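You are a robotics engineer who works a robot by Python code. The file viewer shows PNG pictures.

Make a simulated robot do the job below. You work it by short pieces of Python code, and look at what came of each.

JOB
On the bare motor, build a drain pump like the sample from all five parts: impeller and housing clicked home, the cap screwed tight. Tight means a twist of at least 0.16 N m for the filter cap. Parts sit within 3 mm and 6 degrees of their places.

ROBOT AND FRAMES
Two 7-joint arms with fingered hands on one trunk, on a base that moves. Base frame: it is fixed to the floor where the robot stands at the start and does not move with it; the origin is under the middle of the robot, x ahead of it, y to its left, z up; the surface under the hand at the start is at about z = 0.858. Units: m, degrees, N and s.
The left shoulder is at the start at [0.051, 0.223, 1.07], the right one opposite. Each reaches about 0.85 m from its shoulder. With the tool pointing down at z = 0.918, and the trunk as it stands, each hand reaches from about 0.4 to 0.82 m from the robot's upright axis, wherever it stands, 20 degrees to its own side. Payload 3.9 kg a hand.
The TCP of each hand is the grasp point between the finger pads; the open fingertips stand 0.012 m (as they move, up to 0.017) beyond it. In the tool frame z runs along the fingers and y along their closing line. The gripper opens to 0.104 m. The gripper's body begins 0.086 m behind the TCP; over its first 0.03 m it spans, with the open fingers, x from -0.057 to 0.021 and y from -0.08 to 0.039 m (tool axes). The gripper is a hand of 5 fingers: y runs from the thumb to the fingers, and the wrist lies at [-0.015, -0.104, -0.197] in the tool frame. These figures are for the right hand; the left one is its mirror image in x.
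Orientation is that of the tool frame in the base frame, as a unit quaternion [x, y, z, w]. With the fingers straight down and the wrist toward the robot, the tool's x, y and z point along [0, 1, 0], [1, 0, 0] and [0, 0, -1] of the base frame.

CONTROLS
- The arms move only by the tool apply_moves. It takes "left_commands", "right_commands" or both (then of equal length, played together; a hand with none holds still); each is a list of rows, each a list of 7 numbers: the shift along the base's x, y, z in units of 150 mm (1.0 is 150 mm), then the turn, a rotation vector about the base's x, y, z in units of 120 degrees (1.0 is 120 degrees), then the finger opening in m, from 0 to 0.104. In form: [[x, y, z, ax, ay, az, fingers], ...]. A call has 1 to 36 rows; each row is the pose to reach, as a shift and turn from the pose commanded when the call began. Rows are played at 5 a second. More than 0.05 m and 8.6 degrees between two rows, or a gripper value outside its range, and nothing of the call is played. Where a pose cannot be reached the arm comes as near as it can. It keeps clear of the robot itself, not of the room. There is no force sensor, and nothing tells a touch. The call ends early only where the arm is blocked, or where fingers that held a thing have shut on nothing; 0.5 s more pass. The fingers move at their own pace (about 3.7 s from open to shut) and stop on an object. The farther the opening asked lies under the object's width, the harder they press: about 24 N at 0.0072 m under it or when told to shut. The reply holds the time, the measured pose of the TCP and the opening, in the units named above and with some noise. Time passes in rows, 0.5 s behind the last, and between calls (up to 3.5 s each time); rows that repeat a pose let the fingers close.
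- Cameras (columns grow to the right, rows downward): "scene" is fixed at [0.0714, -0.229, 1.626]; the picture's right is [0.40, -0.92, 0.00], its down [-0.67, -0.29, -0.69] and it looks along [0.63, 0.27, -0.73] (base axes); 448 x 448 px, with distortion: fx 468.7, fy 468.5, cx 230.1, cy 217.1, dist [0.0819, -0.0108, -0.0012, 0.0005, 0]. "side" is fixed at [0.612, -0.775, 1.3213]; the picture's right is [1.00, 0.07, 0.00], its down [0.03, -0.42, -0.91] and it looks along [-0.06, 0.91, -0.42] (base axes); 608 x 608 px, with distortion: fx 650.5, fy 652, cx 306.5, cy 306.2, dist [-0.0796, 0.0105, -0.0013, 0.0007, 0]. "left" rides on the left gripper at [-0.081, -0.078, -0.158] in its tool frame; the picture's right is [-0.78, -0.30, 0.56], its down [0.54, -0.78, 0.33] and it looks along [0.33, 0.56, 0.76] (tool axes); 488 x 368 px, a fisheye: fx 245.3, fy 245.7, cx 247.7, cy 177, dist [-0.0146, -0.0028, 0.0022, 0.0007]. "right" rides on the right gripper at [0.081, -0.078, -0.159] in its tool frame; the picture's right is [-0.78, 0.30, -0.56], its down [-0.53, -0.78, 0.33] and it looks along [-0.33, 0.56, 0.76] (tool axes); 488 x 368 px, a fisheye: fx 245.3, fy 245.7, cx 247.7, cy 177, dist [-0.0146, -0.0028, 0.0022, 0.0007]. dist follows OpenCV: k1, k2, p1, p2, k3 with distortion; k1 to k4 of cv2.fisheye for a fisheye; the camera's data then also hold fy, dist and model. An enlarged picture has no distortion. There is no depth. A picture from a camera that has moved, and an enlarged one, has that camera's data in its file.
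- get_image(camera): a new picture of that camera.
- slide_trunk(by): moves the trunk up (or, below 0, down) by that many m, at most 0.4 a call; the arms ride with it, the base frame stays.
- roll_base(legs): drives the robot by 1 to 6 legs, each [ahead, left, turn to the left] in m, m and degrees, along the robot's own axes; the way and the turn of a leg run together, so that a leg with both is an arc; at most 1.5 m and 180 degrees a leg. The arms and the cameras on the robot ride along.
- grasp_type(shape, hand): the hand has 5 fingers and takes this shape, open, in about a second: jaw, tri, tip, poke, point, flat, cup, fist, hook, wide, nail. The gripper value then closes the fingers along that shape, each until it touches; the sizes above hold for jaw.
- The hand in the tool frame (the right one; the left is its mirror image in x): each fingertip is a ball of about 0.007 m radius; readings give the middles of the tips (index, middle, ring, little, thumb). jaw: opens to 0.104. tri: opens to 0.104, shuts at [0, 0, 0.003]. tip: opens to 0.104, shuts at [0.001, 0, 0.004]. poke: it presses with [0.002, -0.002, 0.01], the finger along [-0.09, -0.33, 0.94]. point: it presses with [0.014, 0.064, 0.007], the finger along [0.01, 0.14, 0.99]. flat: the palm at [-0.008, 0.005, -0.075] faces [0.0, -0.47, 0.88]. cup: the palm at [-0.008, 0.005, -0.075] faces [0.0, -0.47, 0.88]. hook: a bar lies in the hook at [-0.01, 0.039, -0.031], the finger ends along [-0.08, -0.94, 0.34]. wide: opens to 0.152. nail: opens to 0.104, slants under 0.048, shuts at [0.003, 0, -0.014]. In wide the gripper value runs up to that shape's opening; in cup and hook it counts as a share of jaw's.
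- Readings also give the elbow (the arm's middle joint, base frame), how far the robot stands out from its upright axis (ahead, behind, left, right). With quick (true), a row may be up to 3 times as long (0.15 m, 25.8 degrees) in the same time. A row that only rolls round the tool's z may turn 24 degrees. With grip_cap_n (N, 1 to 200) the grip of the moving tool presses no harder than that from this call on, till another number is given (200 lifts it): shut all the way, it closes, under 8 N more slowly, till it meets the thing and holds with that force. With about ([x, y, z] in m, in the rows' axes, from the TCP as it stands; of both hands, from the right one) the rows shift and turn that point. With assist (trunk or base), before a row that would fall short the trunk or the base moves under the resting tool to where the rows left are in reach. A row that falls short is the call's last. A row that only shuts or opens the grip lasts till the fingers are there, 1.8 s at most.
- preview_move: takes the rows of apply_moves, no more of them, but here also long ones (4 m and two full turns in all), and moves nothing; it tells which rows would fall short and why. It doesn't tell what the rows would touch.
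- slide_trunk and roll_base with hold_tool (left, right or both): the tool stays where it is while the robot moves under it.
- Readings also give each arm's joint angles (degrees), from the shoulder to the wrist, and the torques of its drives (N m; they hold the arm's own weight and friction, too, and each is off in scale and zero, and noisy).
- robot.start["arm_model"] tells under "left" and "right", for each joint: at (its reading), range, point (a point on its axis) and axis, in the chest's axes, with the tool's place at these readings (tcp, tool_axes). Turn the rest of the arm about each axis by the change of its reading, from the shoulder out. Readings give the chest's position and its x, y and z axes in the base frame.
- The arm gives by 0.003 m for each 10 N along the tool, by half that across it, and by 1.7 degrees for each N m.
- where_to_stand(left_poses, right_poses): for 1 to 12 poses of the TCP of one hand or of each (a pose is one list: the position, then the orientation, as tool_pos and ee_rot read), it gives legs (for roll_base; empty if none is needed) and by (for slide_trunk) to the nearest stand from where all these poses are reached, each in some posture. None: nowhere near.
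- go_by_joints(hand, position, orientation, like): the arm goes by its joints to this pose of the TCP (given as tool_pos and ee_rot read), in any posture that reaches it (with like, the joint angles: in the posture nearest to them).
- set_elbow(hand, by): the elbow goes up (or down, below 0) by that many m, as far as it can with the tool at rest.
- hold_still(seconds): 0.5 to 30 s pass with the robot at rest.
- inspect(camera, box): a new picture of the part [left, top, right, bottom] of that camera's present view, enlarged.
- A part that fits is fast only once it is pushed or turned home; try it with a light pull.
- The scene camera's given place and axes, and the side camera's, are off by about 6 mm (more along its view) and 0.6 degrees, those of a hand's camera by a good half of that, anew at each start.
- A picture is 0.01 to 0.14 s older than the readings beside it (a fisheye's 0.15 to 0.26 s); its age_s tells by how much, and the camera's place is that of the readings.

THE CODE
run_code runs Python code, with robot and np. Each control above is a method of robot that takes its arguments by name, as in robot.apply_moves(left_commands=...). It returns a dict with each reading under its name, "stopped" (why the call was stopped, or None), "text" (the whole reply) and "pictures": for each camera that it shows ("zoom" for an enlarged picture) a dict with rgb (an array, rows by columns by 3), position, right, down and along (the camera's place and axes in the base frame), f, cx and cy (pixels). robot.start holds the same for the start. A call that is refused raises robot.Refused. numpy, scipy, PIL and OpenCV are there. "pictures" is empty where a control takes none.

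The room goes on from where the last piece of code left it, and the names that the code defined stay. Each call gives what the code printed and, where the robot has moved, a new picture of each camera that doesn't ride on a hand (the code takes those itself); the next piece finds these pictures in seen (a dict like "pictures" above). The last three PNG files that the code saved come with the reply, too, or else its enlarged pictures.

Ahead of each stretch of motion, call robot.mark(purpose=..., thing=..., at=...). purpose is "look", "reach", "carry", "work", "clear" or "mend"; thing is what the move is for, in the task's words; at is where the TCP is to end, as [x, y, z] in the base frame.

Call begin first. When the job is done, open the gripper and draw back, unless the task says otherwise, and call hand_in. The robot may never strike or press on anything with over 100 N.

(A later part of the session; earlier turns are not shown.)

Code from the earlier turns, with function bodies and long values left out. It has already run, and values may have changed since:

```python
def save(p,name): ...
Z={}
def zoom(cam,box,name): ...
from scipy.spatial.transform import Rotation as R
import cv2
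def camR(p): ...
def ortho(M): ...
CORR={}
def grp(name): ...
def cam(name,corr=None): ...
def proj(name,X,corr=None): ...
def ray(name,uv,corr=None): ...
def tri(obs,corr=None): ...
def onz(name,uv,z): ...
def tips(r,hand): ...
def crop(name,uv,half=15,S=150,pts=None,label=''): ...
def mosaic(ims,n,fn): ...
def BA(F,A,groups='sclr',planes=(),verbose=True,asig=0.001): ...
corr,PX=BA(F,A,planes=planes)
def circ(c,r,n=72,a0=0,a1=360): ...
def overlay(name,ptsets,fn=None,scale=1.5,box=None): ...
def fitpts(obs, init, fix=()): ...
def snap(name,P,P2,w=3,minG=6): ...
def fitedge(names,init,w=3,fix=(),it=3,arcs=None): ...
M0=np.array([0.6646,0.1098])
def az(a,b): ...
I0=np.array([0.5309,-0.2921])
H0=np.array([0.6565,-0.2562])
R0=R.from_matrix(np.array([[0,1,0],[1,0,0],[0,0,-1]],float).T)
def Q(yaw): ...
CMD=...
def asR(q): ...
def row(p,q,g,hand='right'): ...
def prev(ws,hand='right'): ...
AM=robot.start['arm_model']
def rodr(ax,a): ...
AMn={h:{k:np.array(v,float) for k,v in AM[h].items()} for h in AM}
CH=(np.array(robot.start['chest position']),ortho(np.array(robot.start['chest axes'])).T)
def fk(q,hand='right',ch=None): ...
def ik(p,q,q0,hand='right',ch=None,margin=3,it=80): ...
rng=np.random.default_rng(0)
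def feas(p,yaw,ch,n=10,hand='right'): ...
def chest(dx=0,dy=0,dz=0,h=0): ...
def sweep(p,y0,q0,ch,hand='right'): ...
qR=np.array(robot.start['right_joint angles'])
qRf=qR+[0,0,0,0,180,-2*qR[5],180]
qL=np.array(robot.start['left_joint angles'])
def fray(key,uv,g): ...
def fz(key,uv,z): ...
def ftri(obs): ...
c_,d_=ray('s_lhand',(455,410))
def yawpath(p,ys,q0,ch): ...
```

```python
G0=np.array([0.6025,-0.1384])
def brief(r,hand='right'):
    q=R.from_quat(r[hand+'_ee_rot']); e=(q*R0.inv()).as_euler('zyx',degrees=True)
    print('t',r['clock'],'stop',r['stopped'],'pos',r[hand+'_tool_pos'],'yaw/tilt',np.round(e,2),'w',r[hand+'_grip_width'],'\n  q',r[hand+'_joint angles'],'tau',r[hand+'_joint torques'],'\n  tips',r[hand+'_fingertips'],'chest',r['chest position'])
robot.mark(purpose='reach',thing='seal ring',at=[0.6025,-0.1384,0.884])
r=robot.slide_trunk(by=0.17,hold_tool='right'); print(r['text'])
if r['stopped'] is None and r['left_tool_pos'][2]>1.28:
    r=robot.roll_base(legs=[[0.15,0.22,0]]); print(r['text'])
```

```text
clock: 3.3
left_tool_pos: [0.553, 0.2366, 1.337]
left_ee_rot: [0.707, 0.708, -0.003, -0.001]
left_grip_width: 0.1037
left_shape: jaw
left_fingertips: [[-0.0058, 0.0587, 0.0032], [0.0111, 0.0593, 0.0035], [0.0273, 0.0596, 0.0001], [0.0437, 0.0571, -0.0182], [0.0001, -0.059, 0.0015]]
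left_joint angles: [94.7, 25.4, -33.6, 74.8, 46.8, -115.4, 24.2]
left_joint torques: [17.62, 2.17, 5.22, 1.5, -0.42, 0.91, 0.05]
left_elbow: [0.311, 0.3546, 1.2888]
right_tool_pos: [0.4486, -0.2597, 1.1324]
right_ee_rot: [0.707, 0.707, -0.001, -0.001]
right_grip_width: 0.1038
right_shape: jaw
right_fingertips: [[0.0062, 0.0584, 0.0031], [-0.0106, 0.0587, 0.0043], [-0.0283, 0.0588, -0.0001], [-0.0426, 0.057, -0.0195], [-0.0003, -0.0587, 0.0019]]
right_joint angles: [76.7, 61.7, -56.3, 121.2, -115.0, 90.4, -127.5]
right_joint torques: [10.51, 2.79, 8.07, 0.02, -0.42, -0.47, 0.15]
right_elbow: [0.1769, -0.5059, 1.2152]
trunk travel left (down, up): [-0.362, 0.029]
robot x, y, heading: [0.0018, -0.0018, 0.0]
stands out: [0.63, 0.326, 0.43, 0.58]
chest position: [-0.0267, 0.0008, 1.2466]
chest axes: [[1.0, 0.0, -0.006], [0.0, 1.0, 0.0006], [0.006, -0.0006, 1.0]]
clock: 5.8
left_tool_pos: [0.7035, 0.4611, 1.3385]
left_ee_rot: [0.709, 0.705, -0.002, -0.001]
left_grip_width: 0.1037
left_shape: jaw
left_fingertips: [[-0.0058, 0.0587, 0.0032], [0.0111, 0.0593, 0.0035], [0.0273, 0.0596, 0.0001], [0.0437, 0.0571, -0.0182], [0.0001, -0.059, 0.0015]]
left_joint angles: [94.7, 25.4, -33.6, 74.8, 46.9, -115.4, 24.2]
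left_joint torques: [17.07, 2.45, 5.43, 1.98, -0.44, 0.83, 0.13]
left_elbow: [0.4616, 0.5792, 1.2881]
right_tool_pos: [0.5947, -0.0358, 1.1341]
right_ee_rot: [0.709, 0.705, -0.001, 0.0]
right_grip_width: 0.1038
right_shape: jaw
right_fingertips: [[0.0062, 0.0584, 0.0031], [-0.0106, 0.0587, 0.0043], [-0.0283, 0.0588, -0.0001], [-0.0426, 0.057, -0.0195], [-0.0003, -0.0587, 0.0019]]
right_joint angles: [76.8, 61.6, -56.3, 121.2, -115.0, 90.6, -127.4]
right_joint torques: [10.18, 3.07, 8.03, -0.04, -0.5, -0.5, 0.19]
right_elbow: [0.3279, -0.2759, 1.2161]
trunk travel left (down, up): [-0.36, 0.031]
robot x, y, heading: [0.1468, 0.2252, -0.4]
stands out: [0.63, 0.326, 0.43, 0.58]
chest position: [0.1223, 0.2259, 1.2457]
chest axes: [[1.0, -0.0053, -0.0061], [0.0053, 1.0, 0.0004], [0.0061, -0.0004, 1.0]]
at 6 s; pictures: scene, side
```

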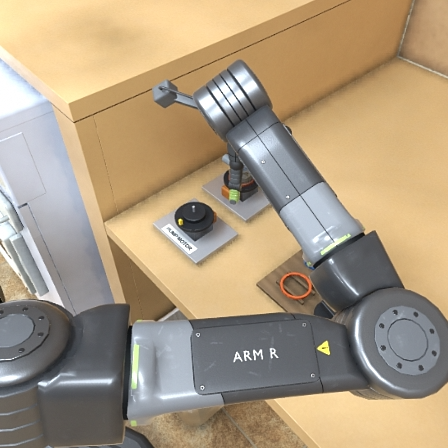

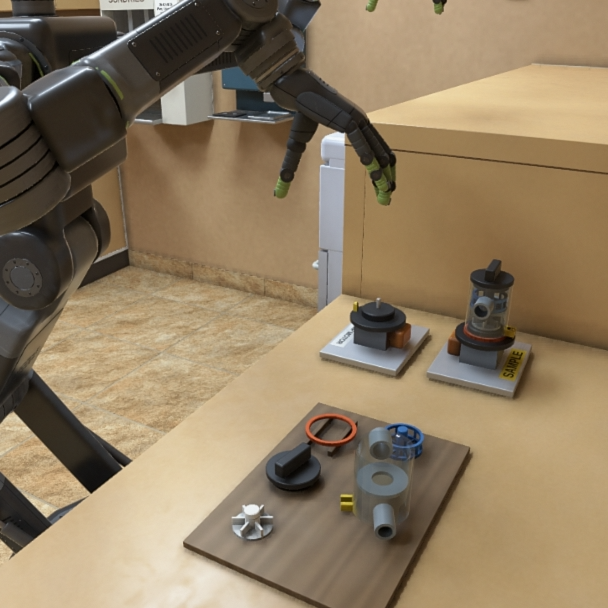

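```python
REF={'r':ortho(camR(Z['r_board'])),'l':ortho(camR(Z['l_motor']))}
def cam(name,corr=None):
    p=Z[name]
    if '_R' not in p: p['_R']=ortho(camR(p))
    Rm=p['_R']; c=np.array(p['position'],float); g=grp(name)
    cr=(corr if corr is not None else CORR).get(g)
    if cr is not None:
        T=Rm.T@REF[g] if g in REF else np.eye(3)
        c=c+T@cr[:3]; Rm=Rm@R.from_rotvec(T@cr[3:]).as_matrix().T
    return c,Rm,p['f'],p['cx'],p['cy']
CN={'s':'side','c':'scene','l':'left','r':'right'}
def look(name,P,half,sv=True):
    # enlarged picture round the 3D point P, half-size in m
    cn=CN[grp(name)]; p=robot.get_image(camera=cn)['pictures'][cn]
    K=np.array([[p['f'],0,p['cx']],[0,p['fy'],p['cy']],[0,0,1]]); q=camR(p)@(np.array(P)-p['position'])
    if p.get('model')=='fisheye': uv=cv2.fisheye.projectPoints(q.reshape(1,1,3),np.zeros(3),np.zeros(3),K,np.array(p['dist'],float))[0][0,0]
    else: uv=cv2.projectPoints(q.reshape(1,1,3),np.zeros(3),np.zeros(3),K,np.array(p['dist'],float))[0][0,0]
    h=half*p['f']/np.linalg.norm(q); Hh,W=p['rgb'].shape[:2]
    box=[int(max(0,uv[0]-h)),int(max(0,uv[1]-h)),int(min(W,uv[0]+h)),int(min(Hh,uv[1]+h))]
    rr=robot.inspect(camera=cn,box=box); Z[name]=dict(rr['pictures']['zoom'])
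    if sv: save(Z[name],name+'.png')
    return rr
def sync(r):
    global CH
    for h in('left','right'): CMD[h][0]=np.array(r[h+'_tool_pos']); CMD[h][1]=R.from_quat(r[h+'_ee_rot'])
    CH=(np.array(r['chest position']),ortho(np.array(r['chest axes'])).T)
sync(r); r_stand=r
rr=look('r_motor1',[0.70,0.09,0.9],0.16); print(rr['text'])
look('l_motor1',[0.70,0.09,0.9],0.16)
look('s_rhand1',r['right_tool_pos'],0.09)
pts=np.array([PX[k] for k in PX]); T1=tips(r,'right')
overlay('r_motor1',[pts],'o1.png',2);overlay('l_motor1',[pts],'o2.png',1.5);overlay('s_rhand1',[T1],'o3.png',1)
for nm,ws in [('ring',[([*G0,0.96],-24,.08),([*G0,0.884],-24,.08),([*M0,0.97],10,.08),([*M0,0.925],10,.08),([*I0,0.96],-25,.08),([*I0,0.89],-25,.08),([*H0,0.93],-15,.08),([*M0,0.98],-39,.08),([0.684,-0.155,0.89],-20,.08),([0.564,-0.216,0.89],-36,.08)]),
   ('cap',[([*M0,1.01],y,.08) for y in range(45,-151,-15)]),('cap2',[([*M0,1.01],y,.08) for y in range(30,-151,-15)])]:
    print(nm,prev(ws)['text'].split('\n')[0])
```

```text
1.68 times; it has an f, cx and cy of its own
ring every row is in reach
cap every row is in reach
cap2 every row is in reach
at 6 s; pictures: scene, side, o1.png, o2.png, o3.png
```

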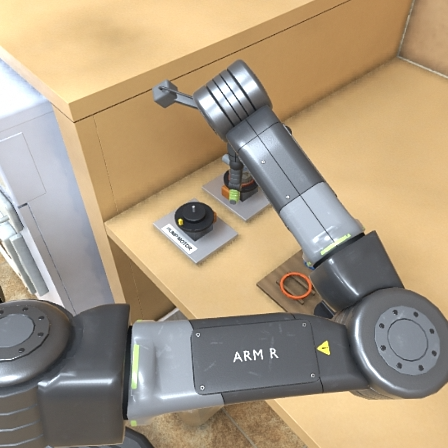

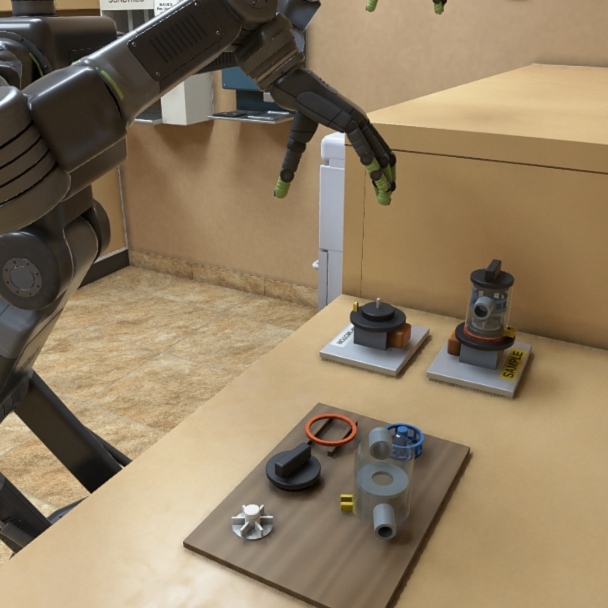

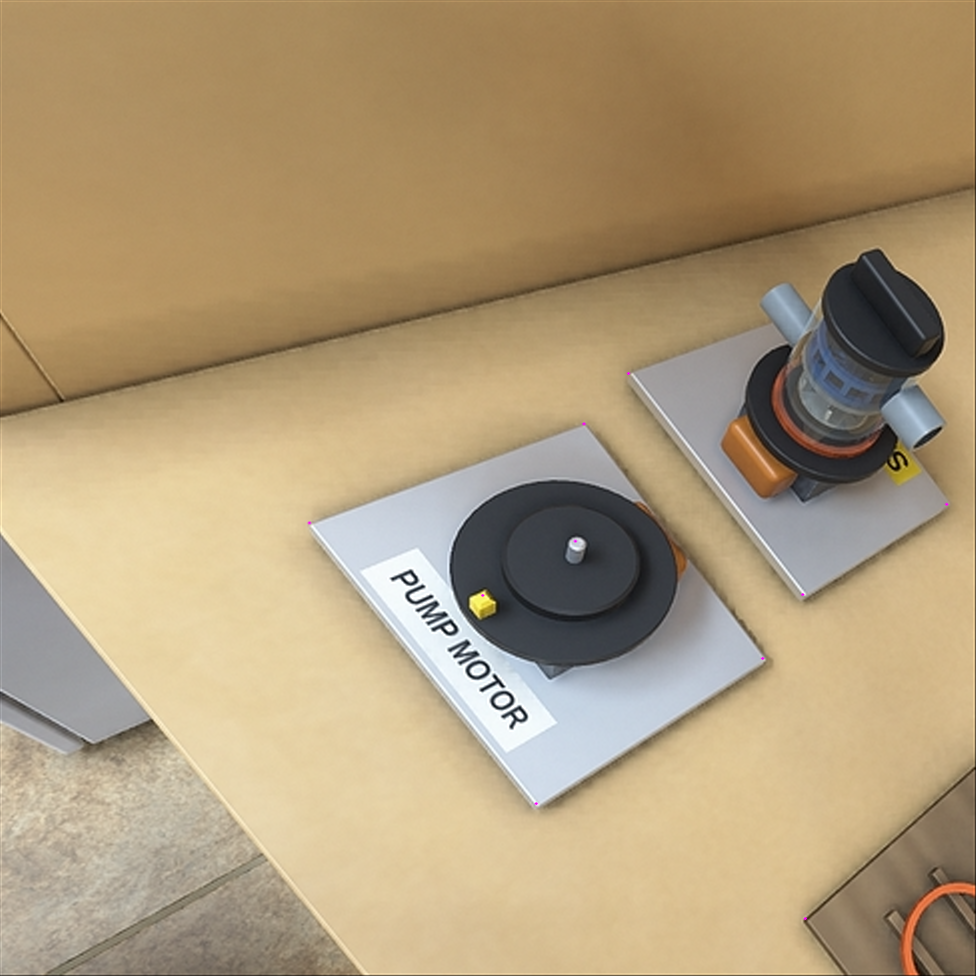

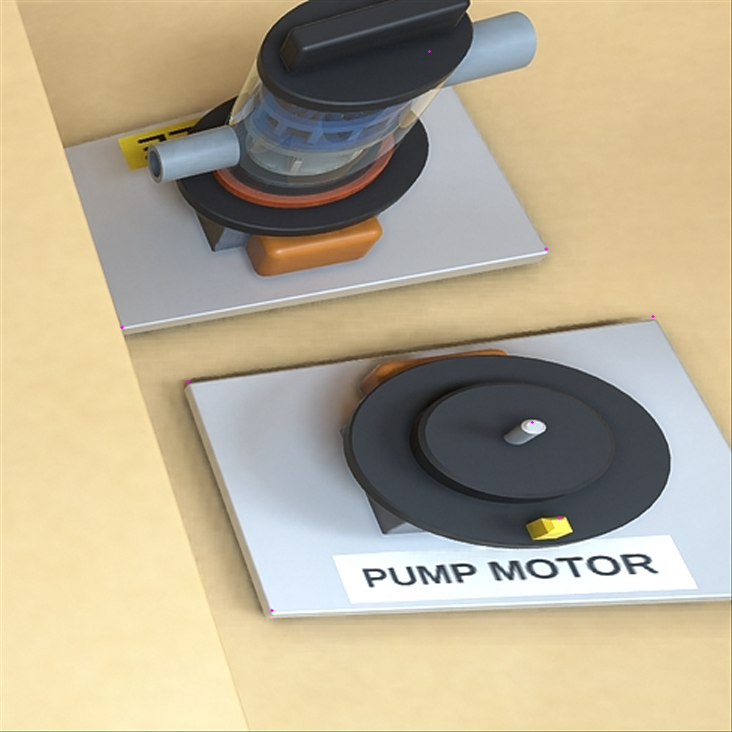

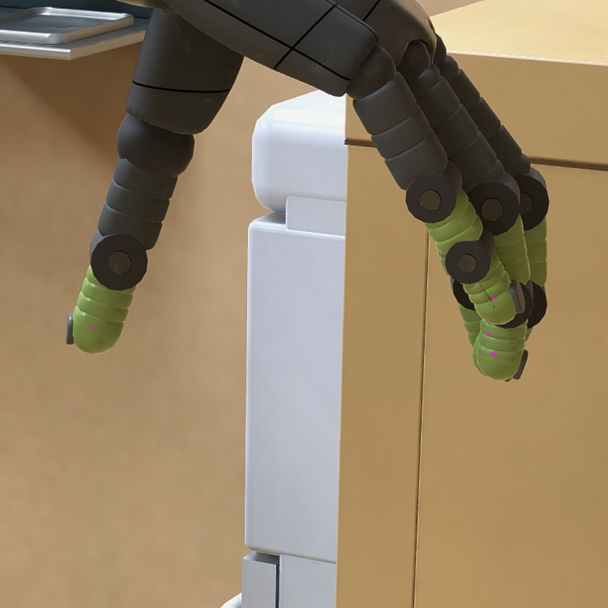

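```python
from scipy.interpolate import PchipInterpolator
from scipy.ndimage import gaussian_filter1d
LAST={}
def plan(ws,v=0.035,w=7.0,gs=0.006,hand='right',nmin=2,rnd=0.012):
    # ws: (pos, yaw or Rotation, grip[, step limit for this leg]); corners are rounded
    p0,q0,g0=CMD[hand]; K=[np.r_[p0,0,0,0,g0]]; T=[0.]; prv=np.zeros(3)
    for wp in ws:
        rv=(asR(wp[1])*q0.inv()).as_rotvec(degrees=True); n=np.linalg.norm(rv)
        if n>1e-6:
            alt=rv-rv/n*360
            if np.linalg.norm(alt-prv)<np.linalg.norm(rv-prv): rv=alt
        prv=rv; k=np.r_[wp[0],rv,wp[2]]; d=k-K[-1]; vv=wp[3] if len(wp)>3 else v
        T.append(T[-1]+max(np.linalg.norm(d[:3])/vv,np.linalg.norm(d[3:6])/w,abs(d[6])/gs,0.3)); K.append(k)
    K=np.array(K);T=np.array(T); tt=np.linspace(-3,T[-1]+3,int((T[-1]+6)*20)+1)
    Y=np.stack([np.interp(tt,T,K[:,j]) for j in range(7)],1); Y=gaussian_filter1d(Y,12,axis=0,mode='nearest')
    n=max(nmin,int(np.ceil(T[-1]+1.2))); ts=np.linspace(-0.6,T[-1]+0.6,n+1)[1:]
    Yr=np.stack([np.interp(ts,tt,Y[:,j]) for j in range(7)],1); Yr[-1]=K[-1]
    return [[*map(float,(y[:3]-p0)/0.15),*map(float,y[3:6]/120),float(np.clip(y[6],0,0.104))] for y in Yr]
def go(ws,hand='right',hold=0,quiet=False,cap=None,**kw):
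    rows=plan(ws,hand=hand,**kw); rows+= [rows[-1]]*hold
    assert len(rows)<=36,len(rows)
    a={hand+'_commands':rows}
    if cap is not None: a['grip_cap_n']=cap
    r=robot.apply_moves(**a); LAST['r']=r
    if r['stopped']:
        print('STOPPED',r['text']); CMD[hand]=[np.array(r[hand+'_tool_pos']),R.from_quat(r[hand+'_ee_rot']),ws[-1][2]]
    else: CMD[hand]=[np.array(ws[-1][0],float),asR(ws[-1][1]),ws[-1][2]]
    if not quiet: brief(r,hand); print('  err mm',np.round(1000*(np.array(r[hand+'_tool_pos'])-CMD[hand][0]),1),'rows',len(rows))
    return r
def grip(g,cap=None,n=1,hand='right'):
    a={hand+'_commands':[[0,0,0,0,0,0,float(g)]]*n}
    if cap is not None: a['grip_cap_n']=cap
    r=robot.apply_moves(**a); CMD[hand][2]=g; LAST['r']=r; brief(r,hand); return r
r=robot.grasp_type(shape='tri',hand='right'); brief(r)
r=go([([*G0,0.985],-10,0.076),([*G0,0.955],-10,0.076,0.02)])
look('s_a',[*G0,0.93],0.11); look('r_a',[*G0,0.90],0.1)
```

```text
t 6.7 stop None pos [0.5946, -0.0363, 1.1341] yaw/tilt [-0.32  0.08 -0.08] w 0.1021 
  q [76.8, 61.6, -56.3, 121.2, -115.0, 90.6, -127.4] tau [10.27, 2.99, 7.68, -0.37, -0.51, -0.55, 0.06] 
  tips [[0.0081, 0.0577, 0.0024], [-0.009, 0.0594, 0.0039], [-0.024, -0.0077, -0.0497], [-0.036, -0.0095, -0.0545], [-0.0003, -0.0587, 0.0019]] chest [0.122, 0.2256, 1.2457]
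t 9.4 stop None pos [0.6031, -0.1379, 0.9544] yaw/tilt [-10.14   0.04   0.41] w 0.0739 
  q [52.8, 73.7, -64.4, 114.3, -134.1, 61.5, -121.9] tau [8.9, 6.62, 8.29, 1.68, -0.41, -0.38, 0.15] 
  tips [[0.0089, 0.0451, 0.0043], [-0.0095, 0.0444, 0.0032], [-0.0246, -0.0073, -0.0546], [-0.0362, -0.008, -0.0609], [-0.0007, -0.0461, 0.0029]] chest [0.1227, 0.2273, 1.2469]
  err mm [ 0.6  0.5 -0.6] rows 8
at 9 s; pictures: scene, side, s_a.png, r_a.png
```

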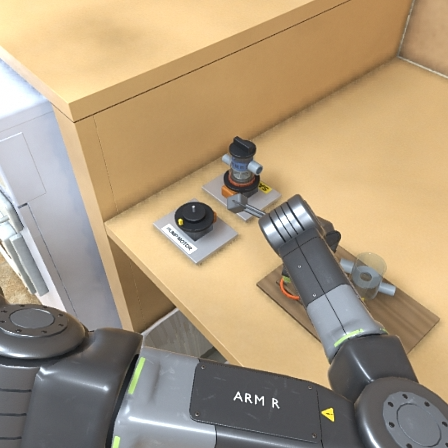

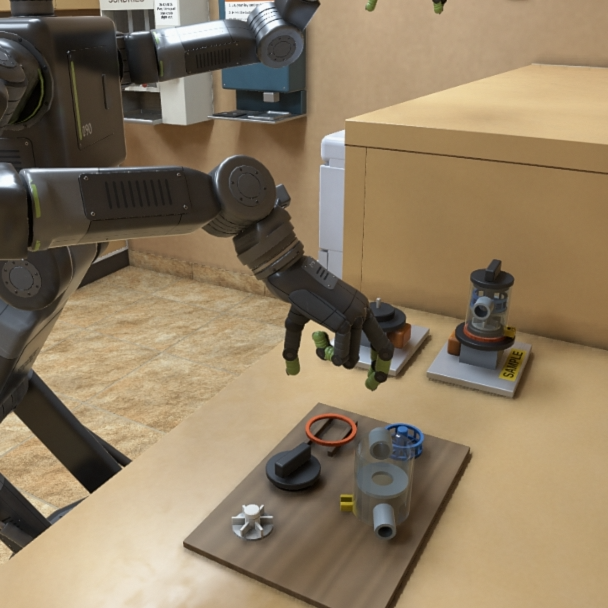

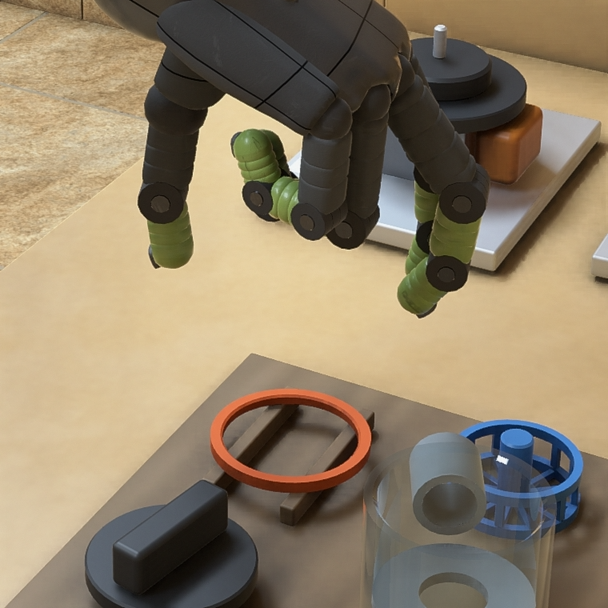

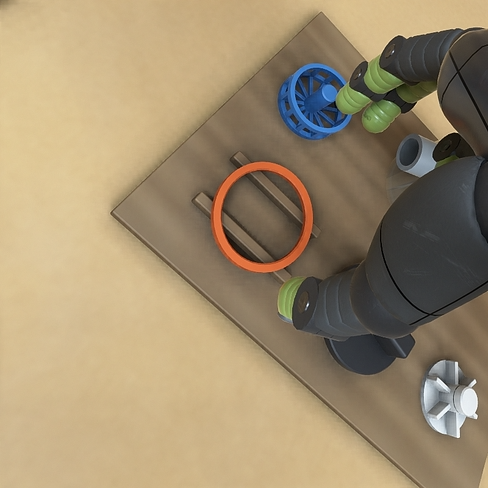

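```python
f1=fitedge(['r_a'],(*G0,0.8789,0.030),arcs=(60,300),fix=(2,)); print(f1)
print(fitedge(['r_a','s_a'],(*G0,0.8789,0.030),arcs=(80,280)))
assert np.linalg.norm(f1[0][:2]-G0)<0.002
r=go([([*G0,0.91],5,0.071,0.02),([*G0,0.8805],5,0.071,0.012)])
look('s_a',[*G0,0.89],0.07)
r=grip(0.05,cap=6,n=2)
look('s_b',[*G0,0.89],0.07); look('r_a',[*G0,0.88],0.06)
```

```text
(array([ 0.6021, -0.1387,  0.8789,  0.0301]), 0.0, 60)
(array([ 0.6022, -0.1387,  0.8792,  0.03  ]), 0.05, 120)
t 11.0 stop None pos [0.6028, -0.1381, 0.8807] yaw/tilt [4.94 0.25 0.07] w 0.0696 
  q [46.5, 72.4, -68.7, 105.7, -132.6, 42.8, -138.3] tau [8.02, 7.98, 8.12, 1.69, -0.26, -0.67, 0.19] 
  tips [[0.0086, 0.0433, 0.0033], [-0.0089, 0.0433, 0.0046], [-0.0246, -0.0073, -0.0546], [-0.0362, -0.008, -0.0609], [0.0002, -0.0437, 0.0036]] chest [0.1227, 0.2272, 1.2469]
  err mm [0.3 0.3 0.2] rows 6
t 12.6 stop None pos [0.6029, -0.1381, 0.881] yaw/tilt [4.94 0.25 0.07] w 0.0538 
  q [46.5, 72.4, -68.7, 105.7, -132.6, 42.9, -138.2] tau [8.26, 8.56, 8.14, 1.88, -0.16, -0.53, 0.2] 
  tips [[0.0077, 0.0329, 0.004], [-0.0085, 0.033, 0.0041], [-0.0255, -0.0084, -0.0619], [-0.0359, -0.0077, -0.0681], [0.0004, -0.0355, 0.0025]] chest [0.1227, 0.2273, 1.2469]
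at 13 s; pictures: scene, side, s_a.png, s_b.png, r_a.png
```

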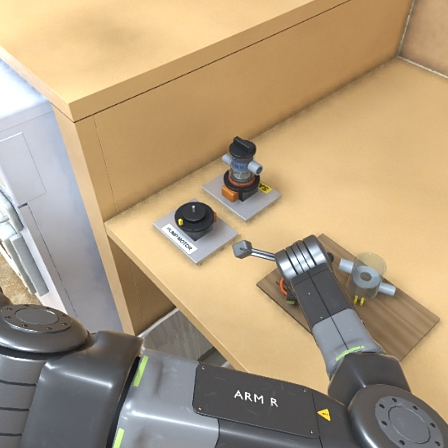

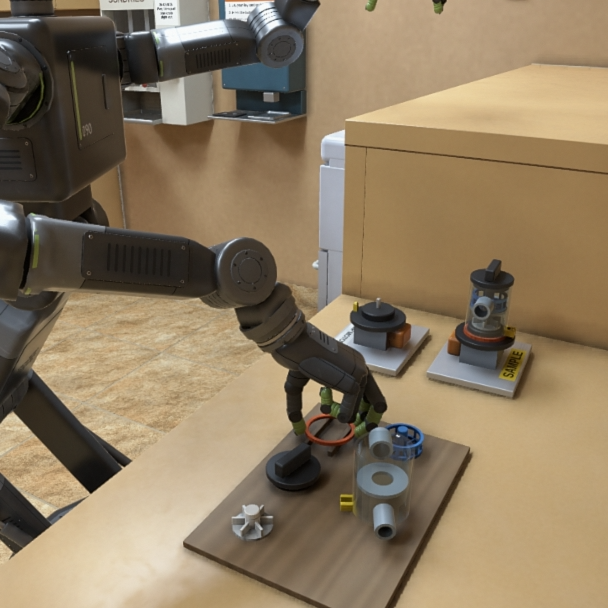

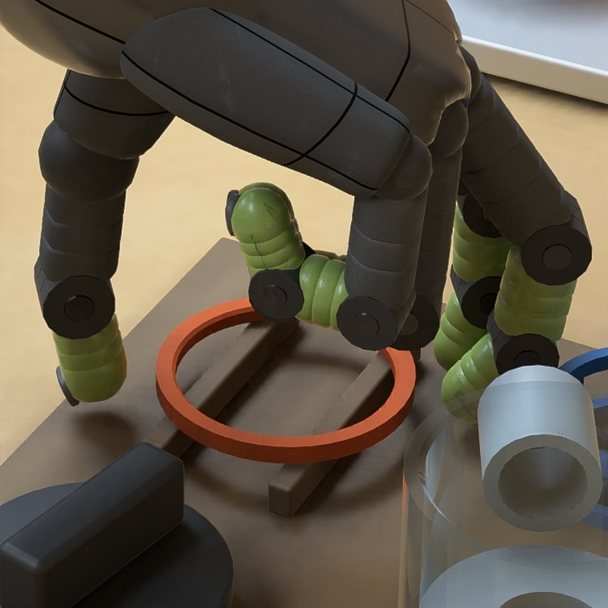

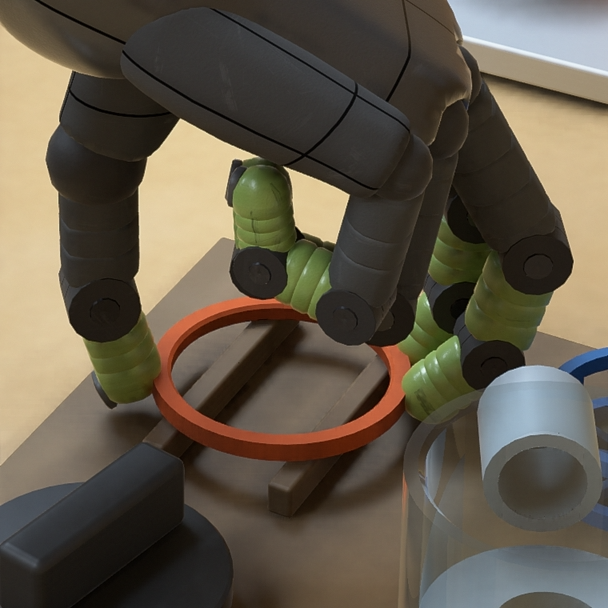

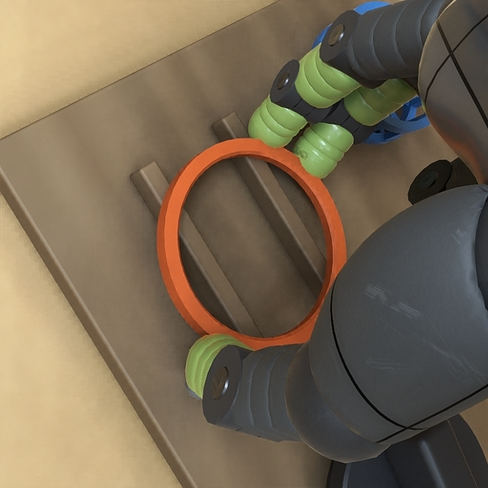

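```python
robot.mark(purpose='carry',thing='seal ring',at=[0.6656,0.110,0.922])
r=go([([*G0,0.895],5,0.05,0.008),([G0[0]+0.005,G0[1]+0.02,0.955],6,0.05,0.025),([M0[0]-0.005,M0[1]-0.02,0.965],12,0.05,0.032),([M0[0]+0.001,M0[1],0.952],12,0.05,0.012)])
look('s_a',[*M0,0.935],0.06); look('r_a',[*M0,0.935],0.06); look('l_a',[*M0,0.935],0.07)
```

```text
STOPPED clock: 14.9
left_tool_pos: [0.7049, 0.4615, 1.3379]
left_ee_rot: [0.709, 0.705, -0.002, -0.001]
left_grip_width: 0.1037
left_shape: jaw
left_fingertips: [[-0.0058, 0.0587, 0.0032], [0.0111, 0.0593, 0.0035], [0.0273, 0.0596, 0.0001], [0.0437, 0.0571, -0.0182], [0.0001, -0.059, 0.0015]]
left_joint angles: [94.9, 25.4, -33.6, 74.7, 46.9, -115.5, 24.1]
left_joint torques: [17.03, 2.42, 5.6, 2.17, -0.33, 0.82, 0.12]
left_elbow: [0.4616, 0.5792, 1.2881]
right_tool_pos: [0.6344, 0.0002, 0.9587]
right_ee_rot: [0.649, 0.761, -0.002, -0.003]
right_grip_width: 0.0481
right_shape: tri
right_fingertips: [[0.0077, 0.0322, 0.0038], [-0.0091, 0.0316, 0.0046], [-0.0253, -0.0063, -0.059], [-0.0366, -0.0064, -0.0653], [-0.0003, -0.0326, 0.0035]]
right_joint angles: [59.7, 55.9, -68.1, 112.2, -133.5, 66.3, -131.5]
right_joint torques: [11.4, 4.6, 8.38, 2.41, -0.47, -0.46, 0.17]
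right_elbow: [0.3335, -0.259, 1.1515]
right joints allow a turn about the tool's z of: [320.0, -30.0]
trunk travel left (down, up): [-0.36, 0.032]
robot x, y, heading: [0.1467, 0.2251, -0.4]
stands out: [0.631, 0.326, 0.431, 0.558]
chest position: [0.1219, 0.2275, 1.2474]
chest axes: [[1.0, -0.0055, -0.0069], [0.0055, 1.0, -0.0002], [0.0069, 0.0002, 1.0]]
stopped in row 10 (right hand): the held thing left the tool; the commanded pose is now the measured one
t 14.9 stop stopped in row 10 (right hand): the held thing left the tool; the commanded pose is now the measured one pos [0.6344, 0.0002, 0.9587] yaw/tilt [9.08 0.41 0.05] w 0.0481 
  q [59.7, 55.9, -68.1, 112.2, -133.5, 66.3, -131.5] tau [11.4, 4.6, 8.38, 2.41, -0.47, -0.46, 0.17] 
  tips [[0.0077, 0.0322, 0.0038], [-0.0091, 0.0316, 0.0046], [-0.0253, -0.0063, -0.059], [-0.0366, -0.0064, -0.0653], [-0.0003, -0.0326, 0.0035]] chest [0.1219, 0.2275, 1.2474]
  err mm [0. 0. 0.] rows 15
at 16 s; pictures: scene, side, s_a.png, r_a.png, l_a.png
```

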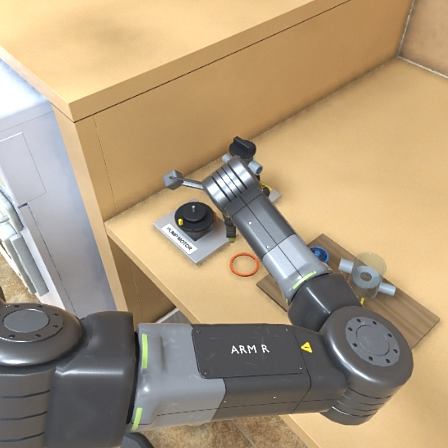

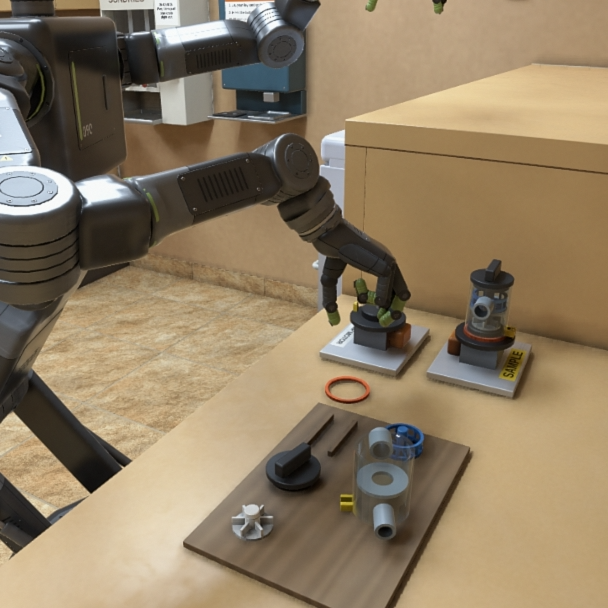

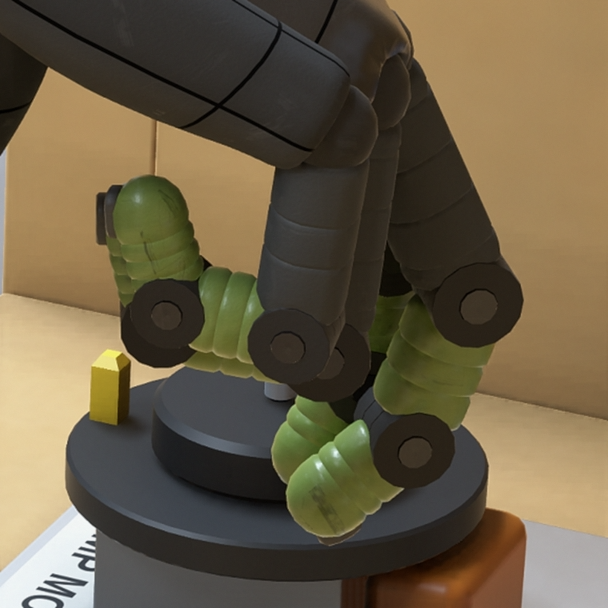

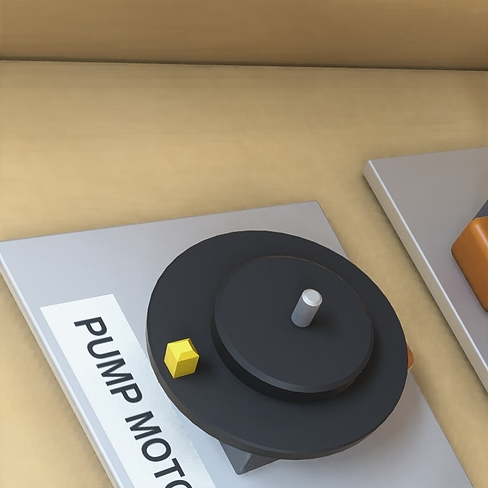

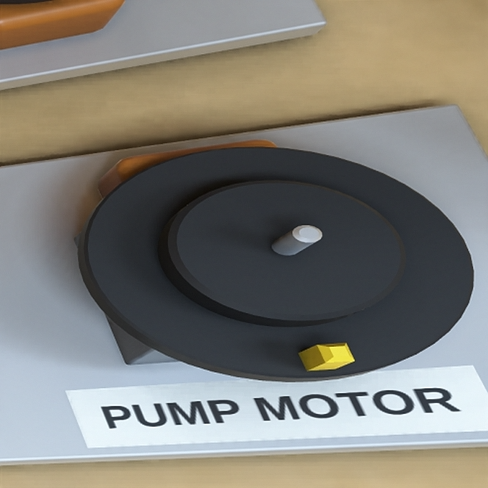

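```python
g=fz('side0',(347,389),0.862); print(g)
look('s_a',g,0.05); look('r_a',g,0.05); look('c_a',g,0.05)
def orange(name):
    hsv=cv2.cvtColor(Z[name]['rgb'],cv2.COLOR_RGB2HSV); m=((hsv[...,0]<12)|(hsv[...,0]>175))&(hsv[...,1]>140)&(hsv[...,2]>80)
    ys,xs=np.nonzero(m); return ((xs.min()+xs.max())/2,(ys.min()+ys.max())/2)
P,e=tri({n:orange(n) for n in('s_a','c_a')}); print(P,e)
print(fitedge(['r_a','s_a','c_a'],(P[0],P[1],0.8628,0.030),arcs=(80,280),w=4))
print(fitedge(['r_a','s_a','c_a'],(P[0],P[1],0.858,0.030),arcs=(-70,70),w=3,fix=(3,)))
```

```text
[ 0.616 -0.033  0.862]
[ 0.62123523 -0.02366431  0.86084373] [np.float64(0.0), np.float64(0.0)]
(array([ 0.6209, -0.0234,  0.8643,  0.0298]), 0.2, 118)
(array([ 0.6211, -0.0246,  0.8591,  0.03  ]), 0.14, 120)
at 16 s; pictures: s_a.png, r_a.png, c_a.png
```

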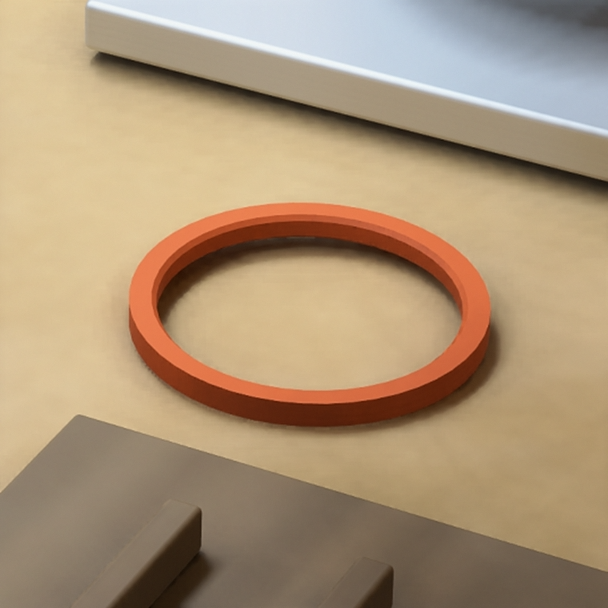

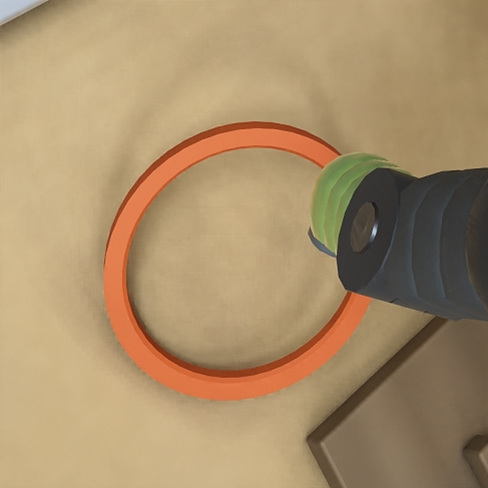

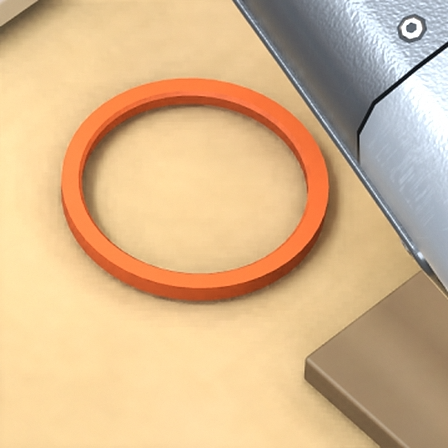

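```python
G1=np.array([0.6211,-0.0238]); yw=9
u=np.array([np.cos(np.radians(yw)),np.sin(np.radians(yw))]); B1=G1-0.0277*u
robot.mark(purpose='mend',thing='seal ring',at=[*map(float,B1),0.86])
r=robot.grasp_type(shape='nail',hand='right'); brief(r); CMD['right'][2]=r['right_grip_width']
r=go([([*B1,0.905],yw,0.016)],gs=0.008,cap=200)
look('s_a',[*B1,0.91],0.075); look('r_a',[*G1,0.88],0.07)
```

```text
t 16.5 stop None pos [0.6339, 0.0014, 0.9593] yaw/tilt [9.08 0.26 0.22] w 0.0926 
  q [59.6, 55.9, -68.1, 112.1, -133.5, 66.1, -131.6] tau [11.26, 4.57, 8.37, 1.93, -0.39, -0.57, 0.13] 
  tips [[0.0003, 0.0567, 0.0033], [-0.0099, -0.0037, -0.0448], [-0.0252, -0.0067, -0.0551], [-0.0361, -0.0079, -0.0625], [-0.0003, -0.0584, 0.0015]] chest [0.1219, 0.2277, 1.2454]
t 19.4 stop None pos [0.5919, -0.0271, 0.9049] yaw/tilt [9.08 0.26 0.22] w 0.0183 
  q [50.9, 63.1, -70.2, 116.3, -140.5, 57.6, -128.1] tau [9.81, 5.47, 7.63, 2.22, -0.29, -0.42, 0.09] 
  tips [[0.0035, 0.0148, -0.0137], [-0.0091, -0.0029, -0.0465], [-0.0252, -0.0067, -0.0551], [-0.0361, -0.0079, -0.0625], [0.0015, -0.0183, -0.0148]] chest [0.1216, 0.2275, 1.2454]
  err mm [-1.8  1.  -0.1] rows 11
at 19 s; pictures: scene, side, s_a.png, r_a.png
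```

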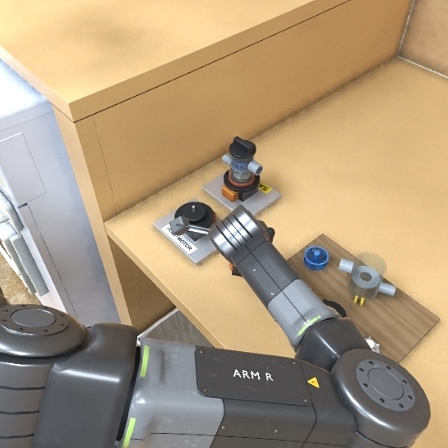

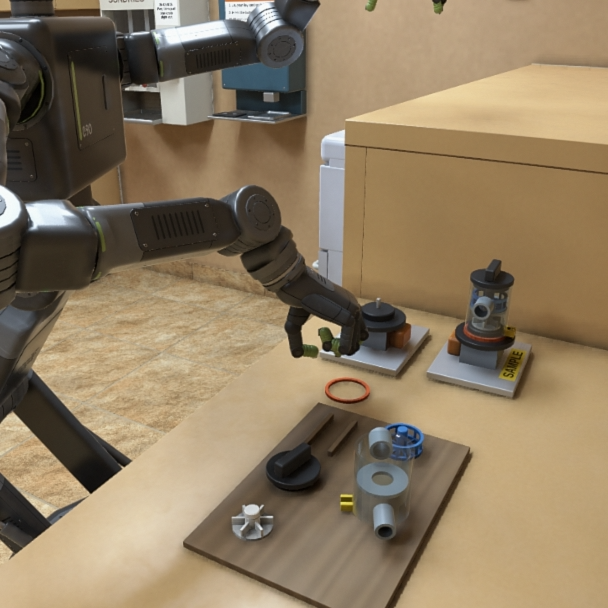

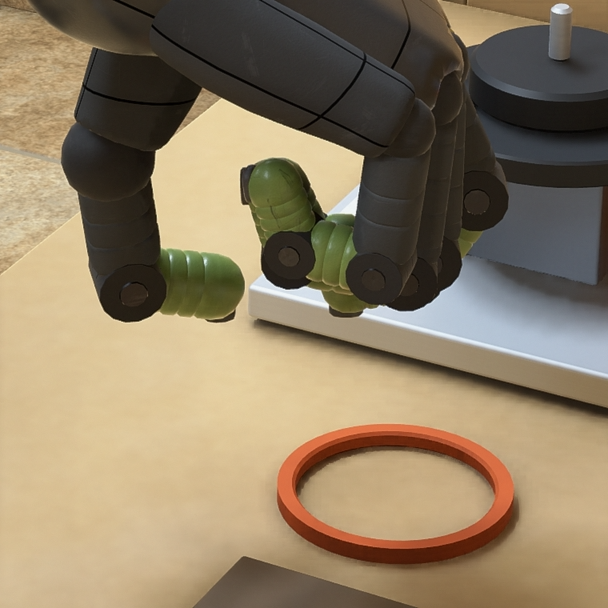

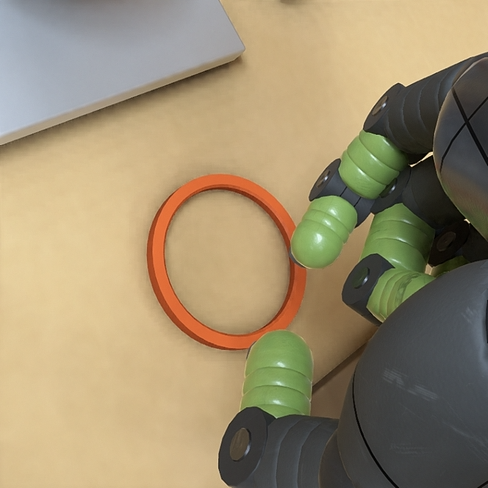

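```python
T=tips(r,'right'); print(T)
overlay('s_b',[circ([*G0,0.8789],0.030),circ([*G0,0.874],0.030)],'o1.png',2,[60,230,560,530])
look('s_c',(T[0]+T[4])/2+[0.005,0,0],0.045,False); look('r_c',(T[0]+T[4])/2,0.05,False)
overlay('s_c',[T],'o2.png',1.3); overlay('r_c',[T],'o3.png',1.6)
```

```text
[[ 0.6060243  -0.02136068  0.91855812]
 [ 0.59068516 -0.03672466  0.95136892]
 [ 0.58951362 -0.05325603  0.95991006]
 [ 0.59008312 -0.06423751  0.96726485]
 [ 0.57366041 -0.02856558  0.91977782]]
at 19 s; pictures: o1.png, o2.png, o3.png
```

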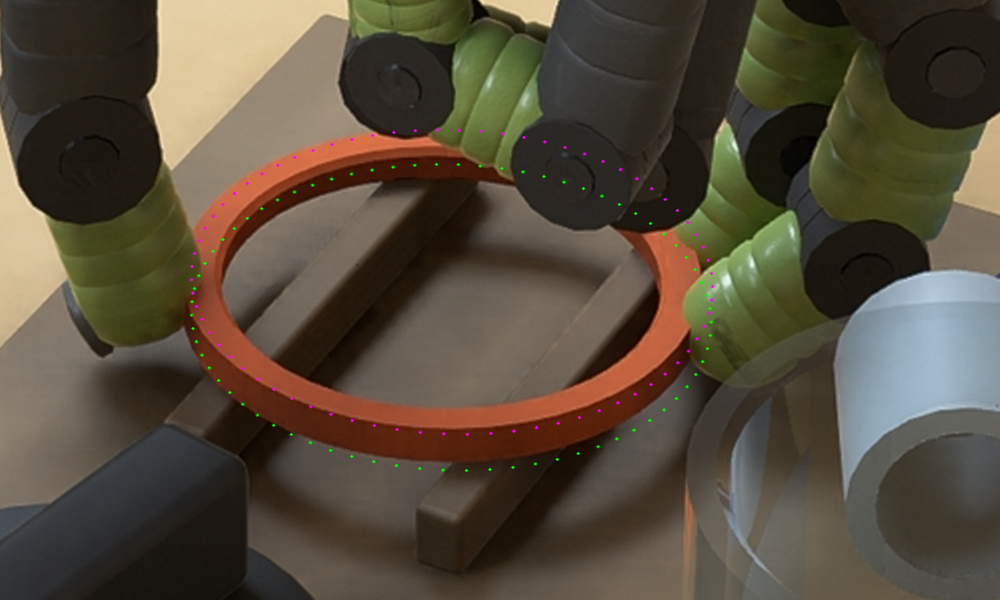

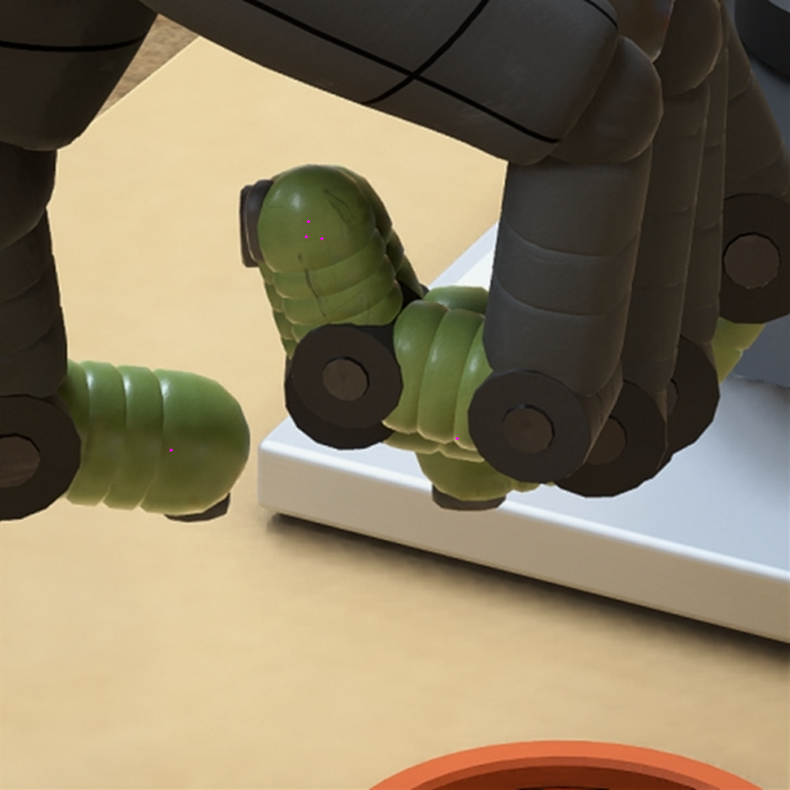

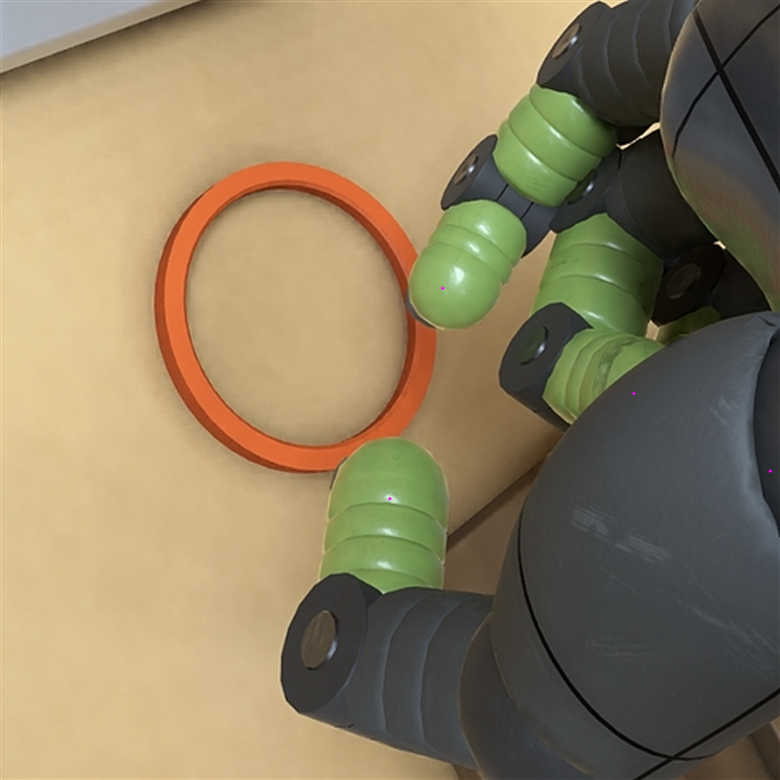

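```python
CMD['right'][0]=np.array(r['right_tool_pos'])
def tcp_for(P,yaw,off): return np.array(P)-asR(yaw).apply(off)
pB=tcp_for([*B1,0],yw,[0.0025,-0.001,0])[:2]
r=go([([*pB,0.862],yw,0.016,0.015),([*pB,0.8525],yw,0.016,0.004)])
print(np.round(tips(r,'right'),4))
look('s_a',[*B1,0.865],0.05); look('r_a',[*(B1+G1)/2,0.862],0.045)
```

```text
t 21.2 stop None pos [0.5979, -0.0311, 0.8523] yaw/tilt [ 9.08 -0.25 -0.06] w 0.0162 
  q [45.7, 60.3, -72.0, 110.2, -147.6, 51.4, -126.4] tau [9.21, 6.26, 7.77, 2.85, -0.45, -0.39, 0.22] 
  tips [[0.0034, 0.0162, -0.0142], [-0.0089, -0.0043, -0.0473], [-0.0252, -0.0067, -0.0551], [-0.0361, -0.0079, -0.0625], [0.0033, -0.0162, -0.0154]] chest [0.1216, 0.2275, 1.2454]
  err mm [ 2.8 -0.7 -0.2] rows 7
[[ 0.6133 -0.0252  0.8666]
 [ 0.5949 -0.0405  0.8996]
 [ 0.595  -0.057   0.9074]
 [ 0.5955 -0.0679  0.9148]
 [ 0.5813 -0.0304  0.8676]]
at 21 s; pictures: scene, side, s_a.png, r_a.png
```

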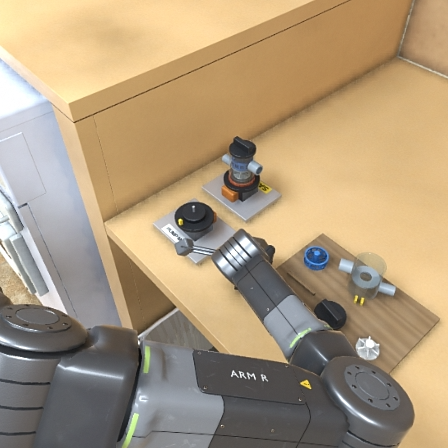

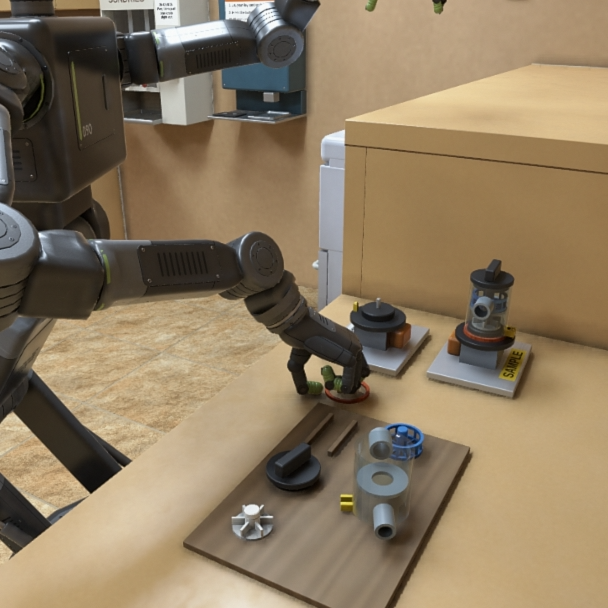

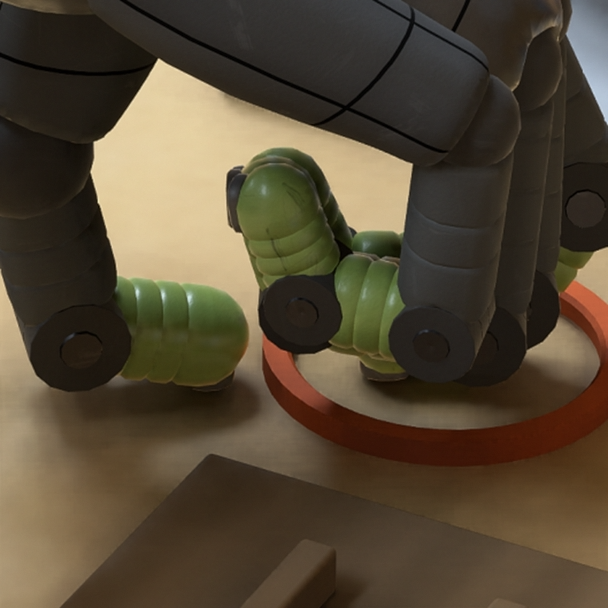

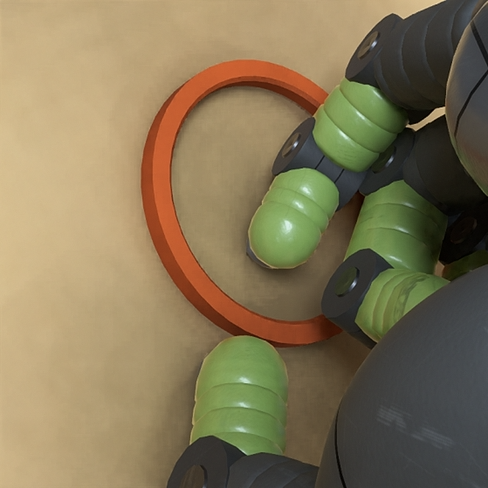

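```python
r=robot.apply_moves(right_commands=[[0,0,-0.0008/0.15,0,0,0,0.016],[0,0,-0.0008/0.15,0,0,0,0.0],[0,0,-0.0008/0.15,0,0,0,0.0]],grip_cap_n=5); brief(r)
CMD['right'][0]=CMD['right'][0]+[0,0,-0.0008]; CMD['right'][2]=0.0
look('r_b',[*(B1+G1)/2,0.862],0.045)
if r['right_grip_width']>0.0003:
    r=go([([*pB,0.875],yw,0.0,0.008)])
look('s_a',[*(B1+G1)/2,0.88],0.05); look('r_a',[*(B1+G1)/2,0.882],0.045)
```

```text
t 23.1 stop None pos [0.5975, -0.0288, 0.851] yaw/tilt [ 9.08 -0.41 -0.05] w 0.0 
  q [45.6, 60.3, -72.0, 110.3, -147.8, 51.4, -126.2] tau [8.69, 6.86, 7.51, 3.15, -0.24, -0.46, 0.09] 
  tips [[0.0039, 0.0049, -0.0141], [-0.0081, -0.0037, -0.0532], [-0.025, -0.0073, -0.0612], [-0.0358, -0.0086, -0.0664], [0.0035, -0.01, -0.0159]] chest [0.1215, 0.2275, 1.2454]
at 23 s; pictures: scene, side, r_b.png, s_a.png, r_a.png
```

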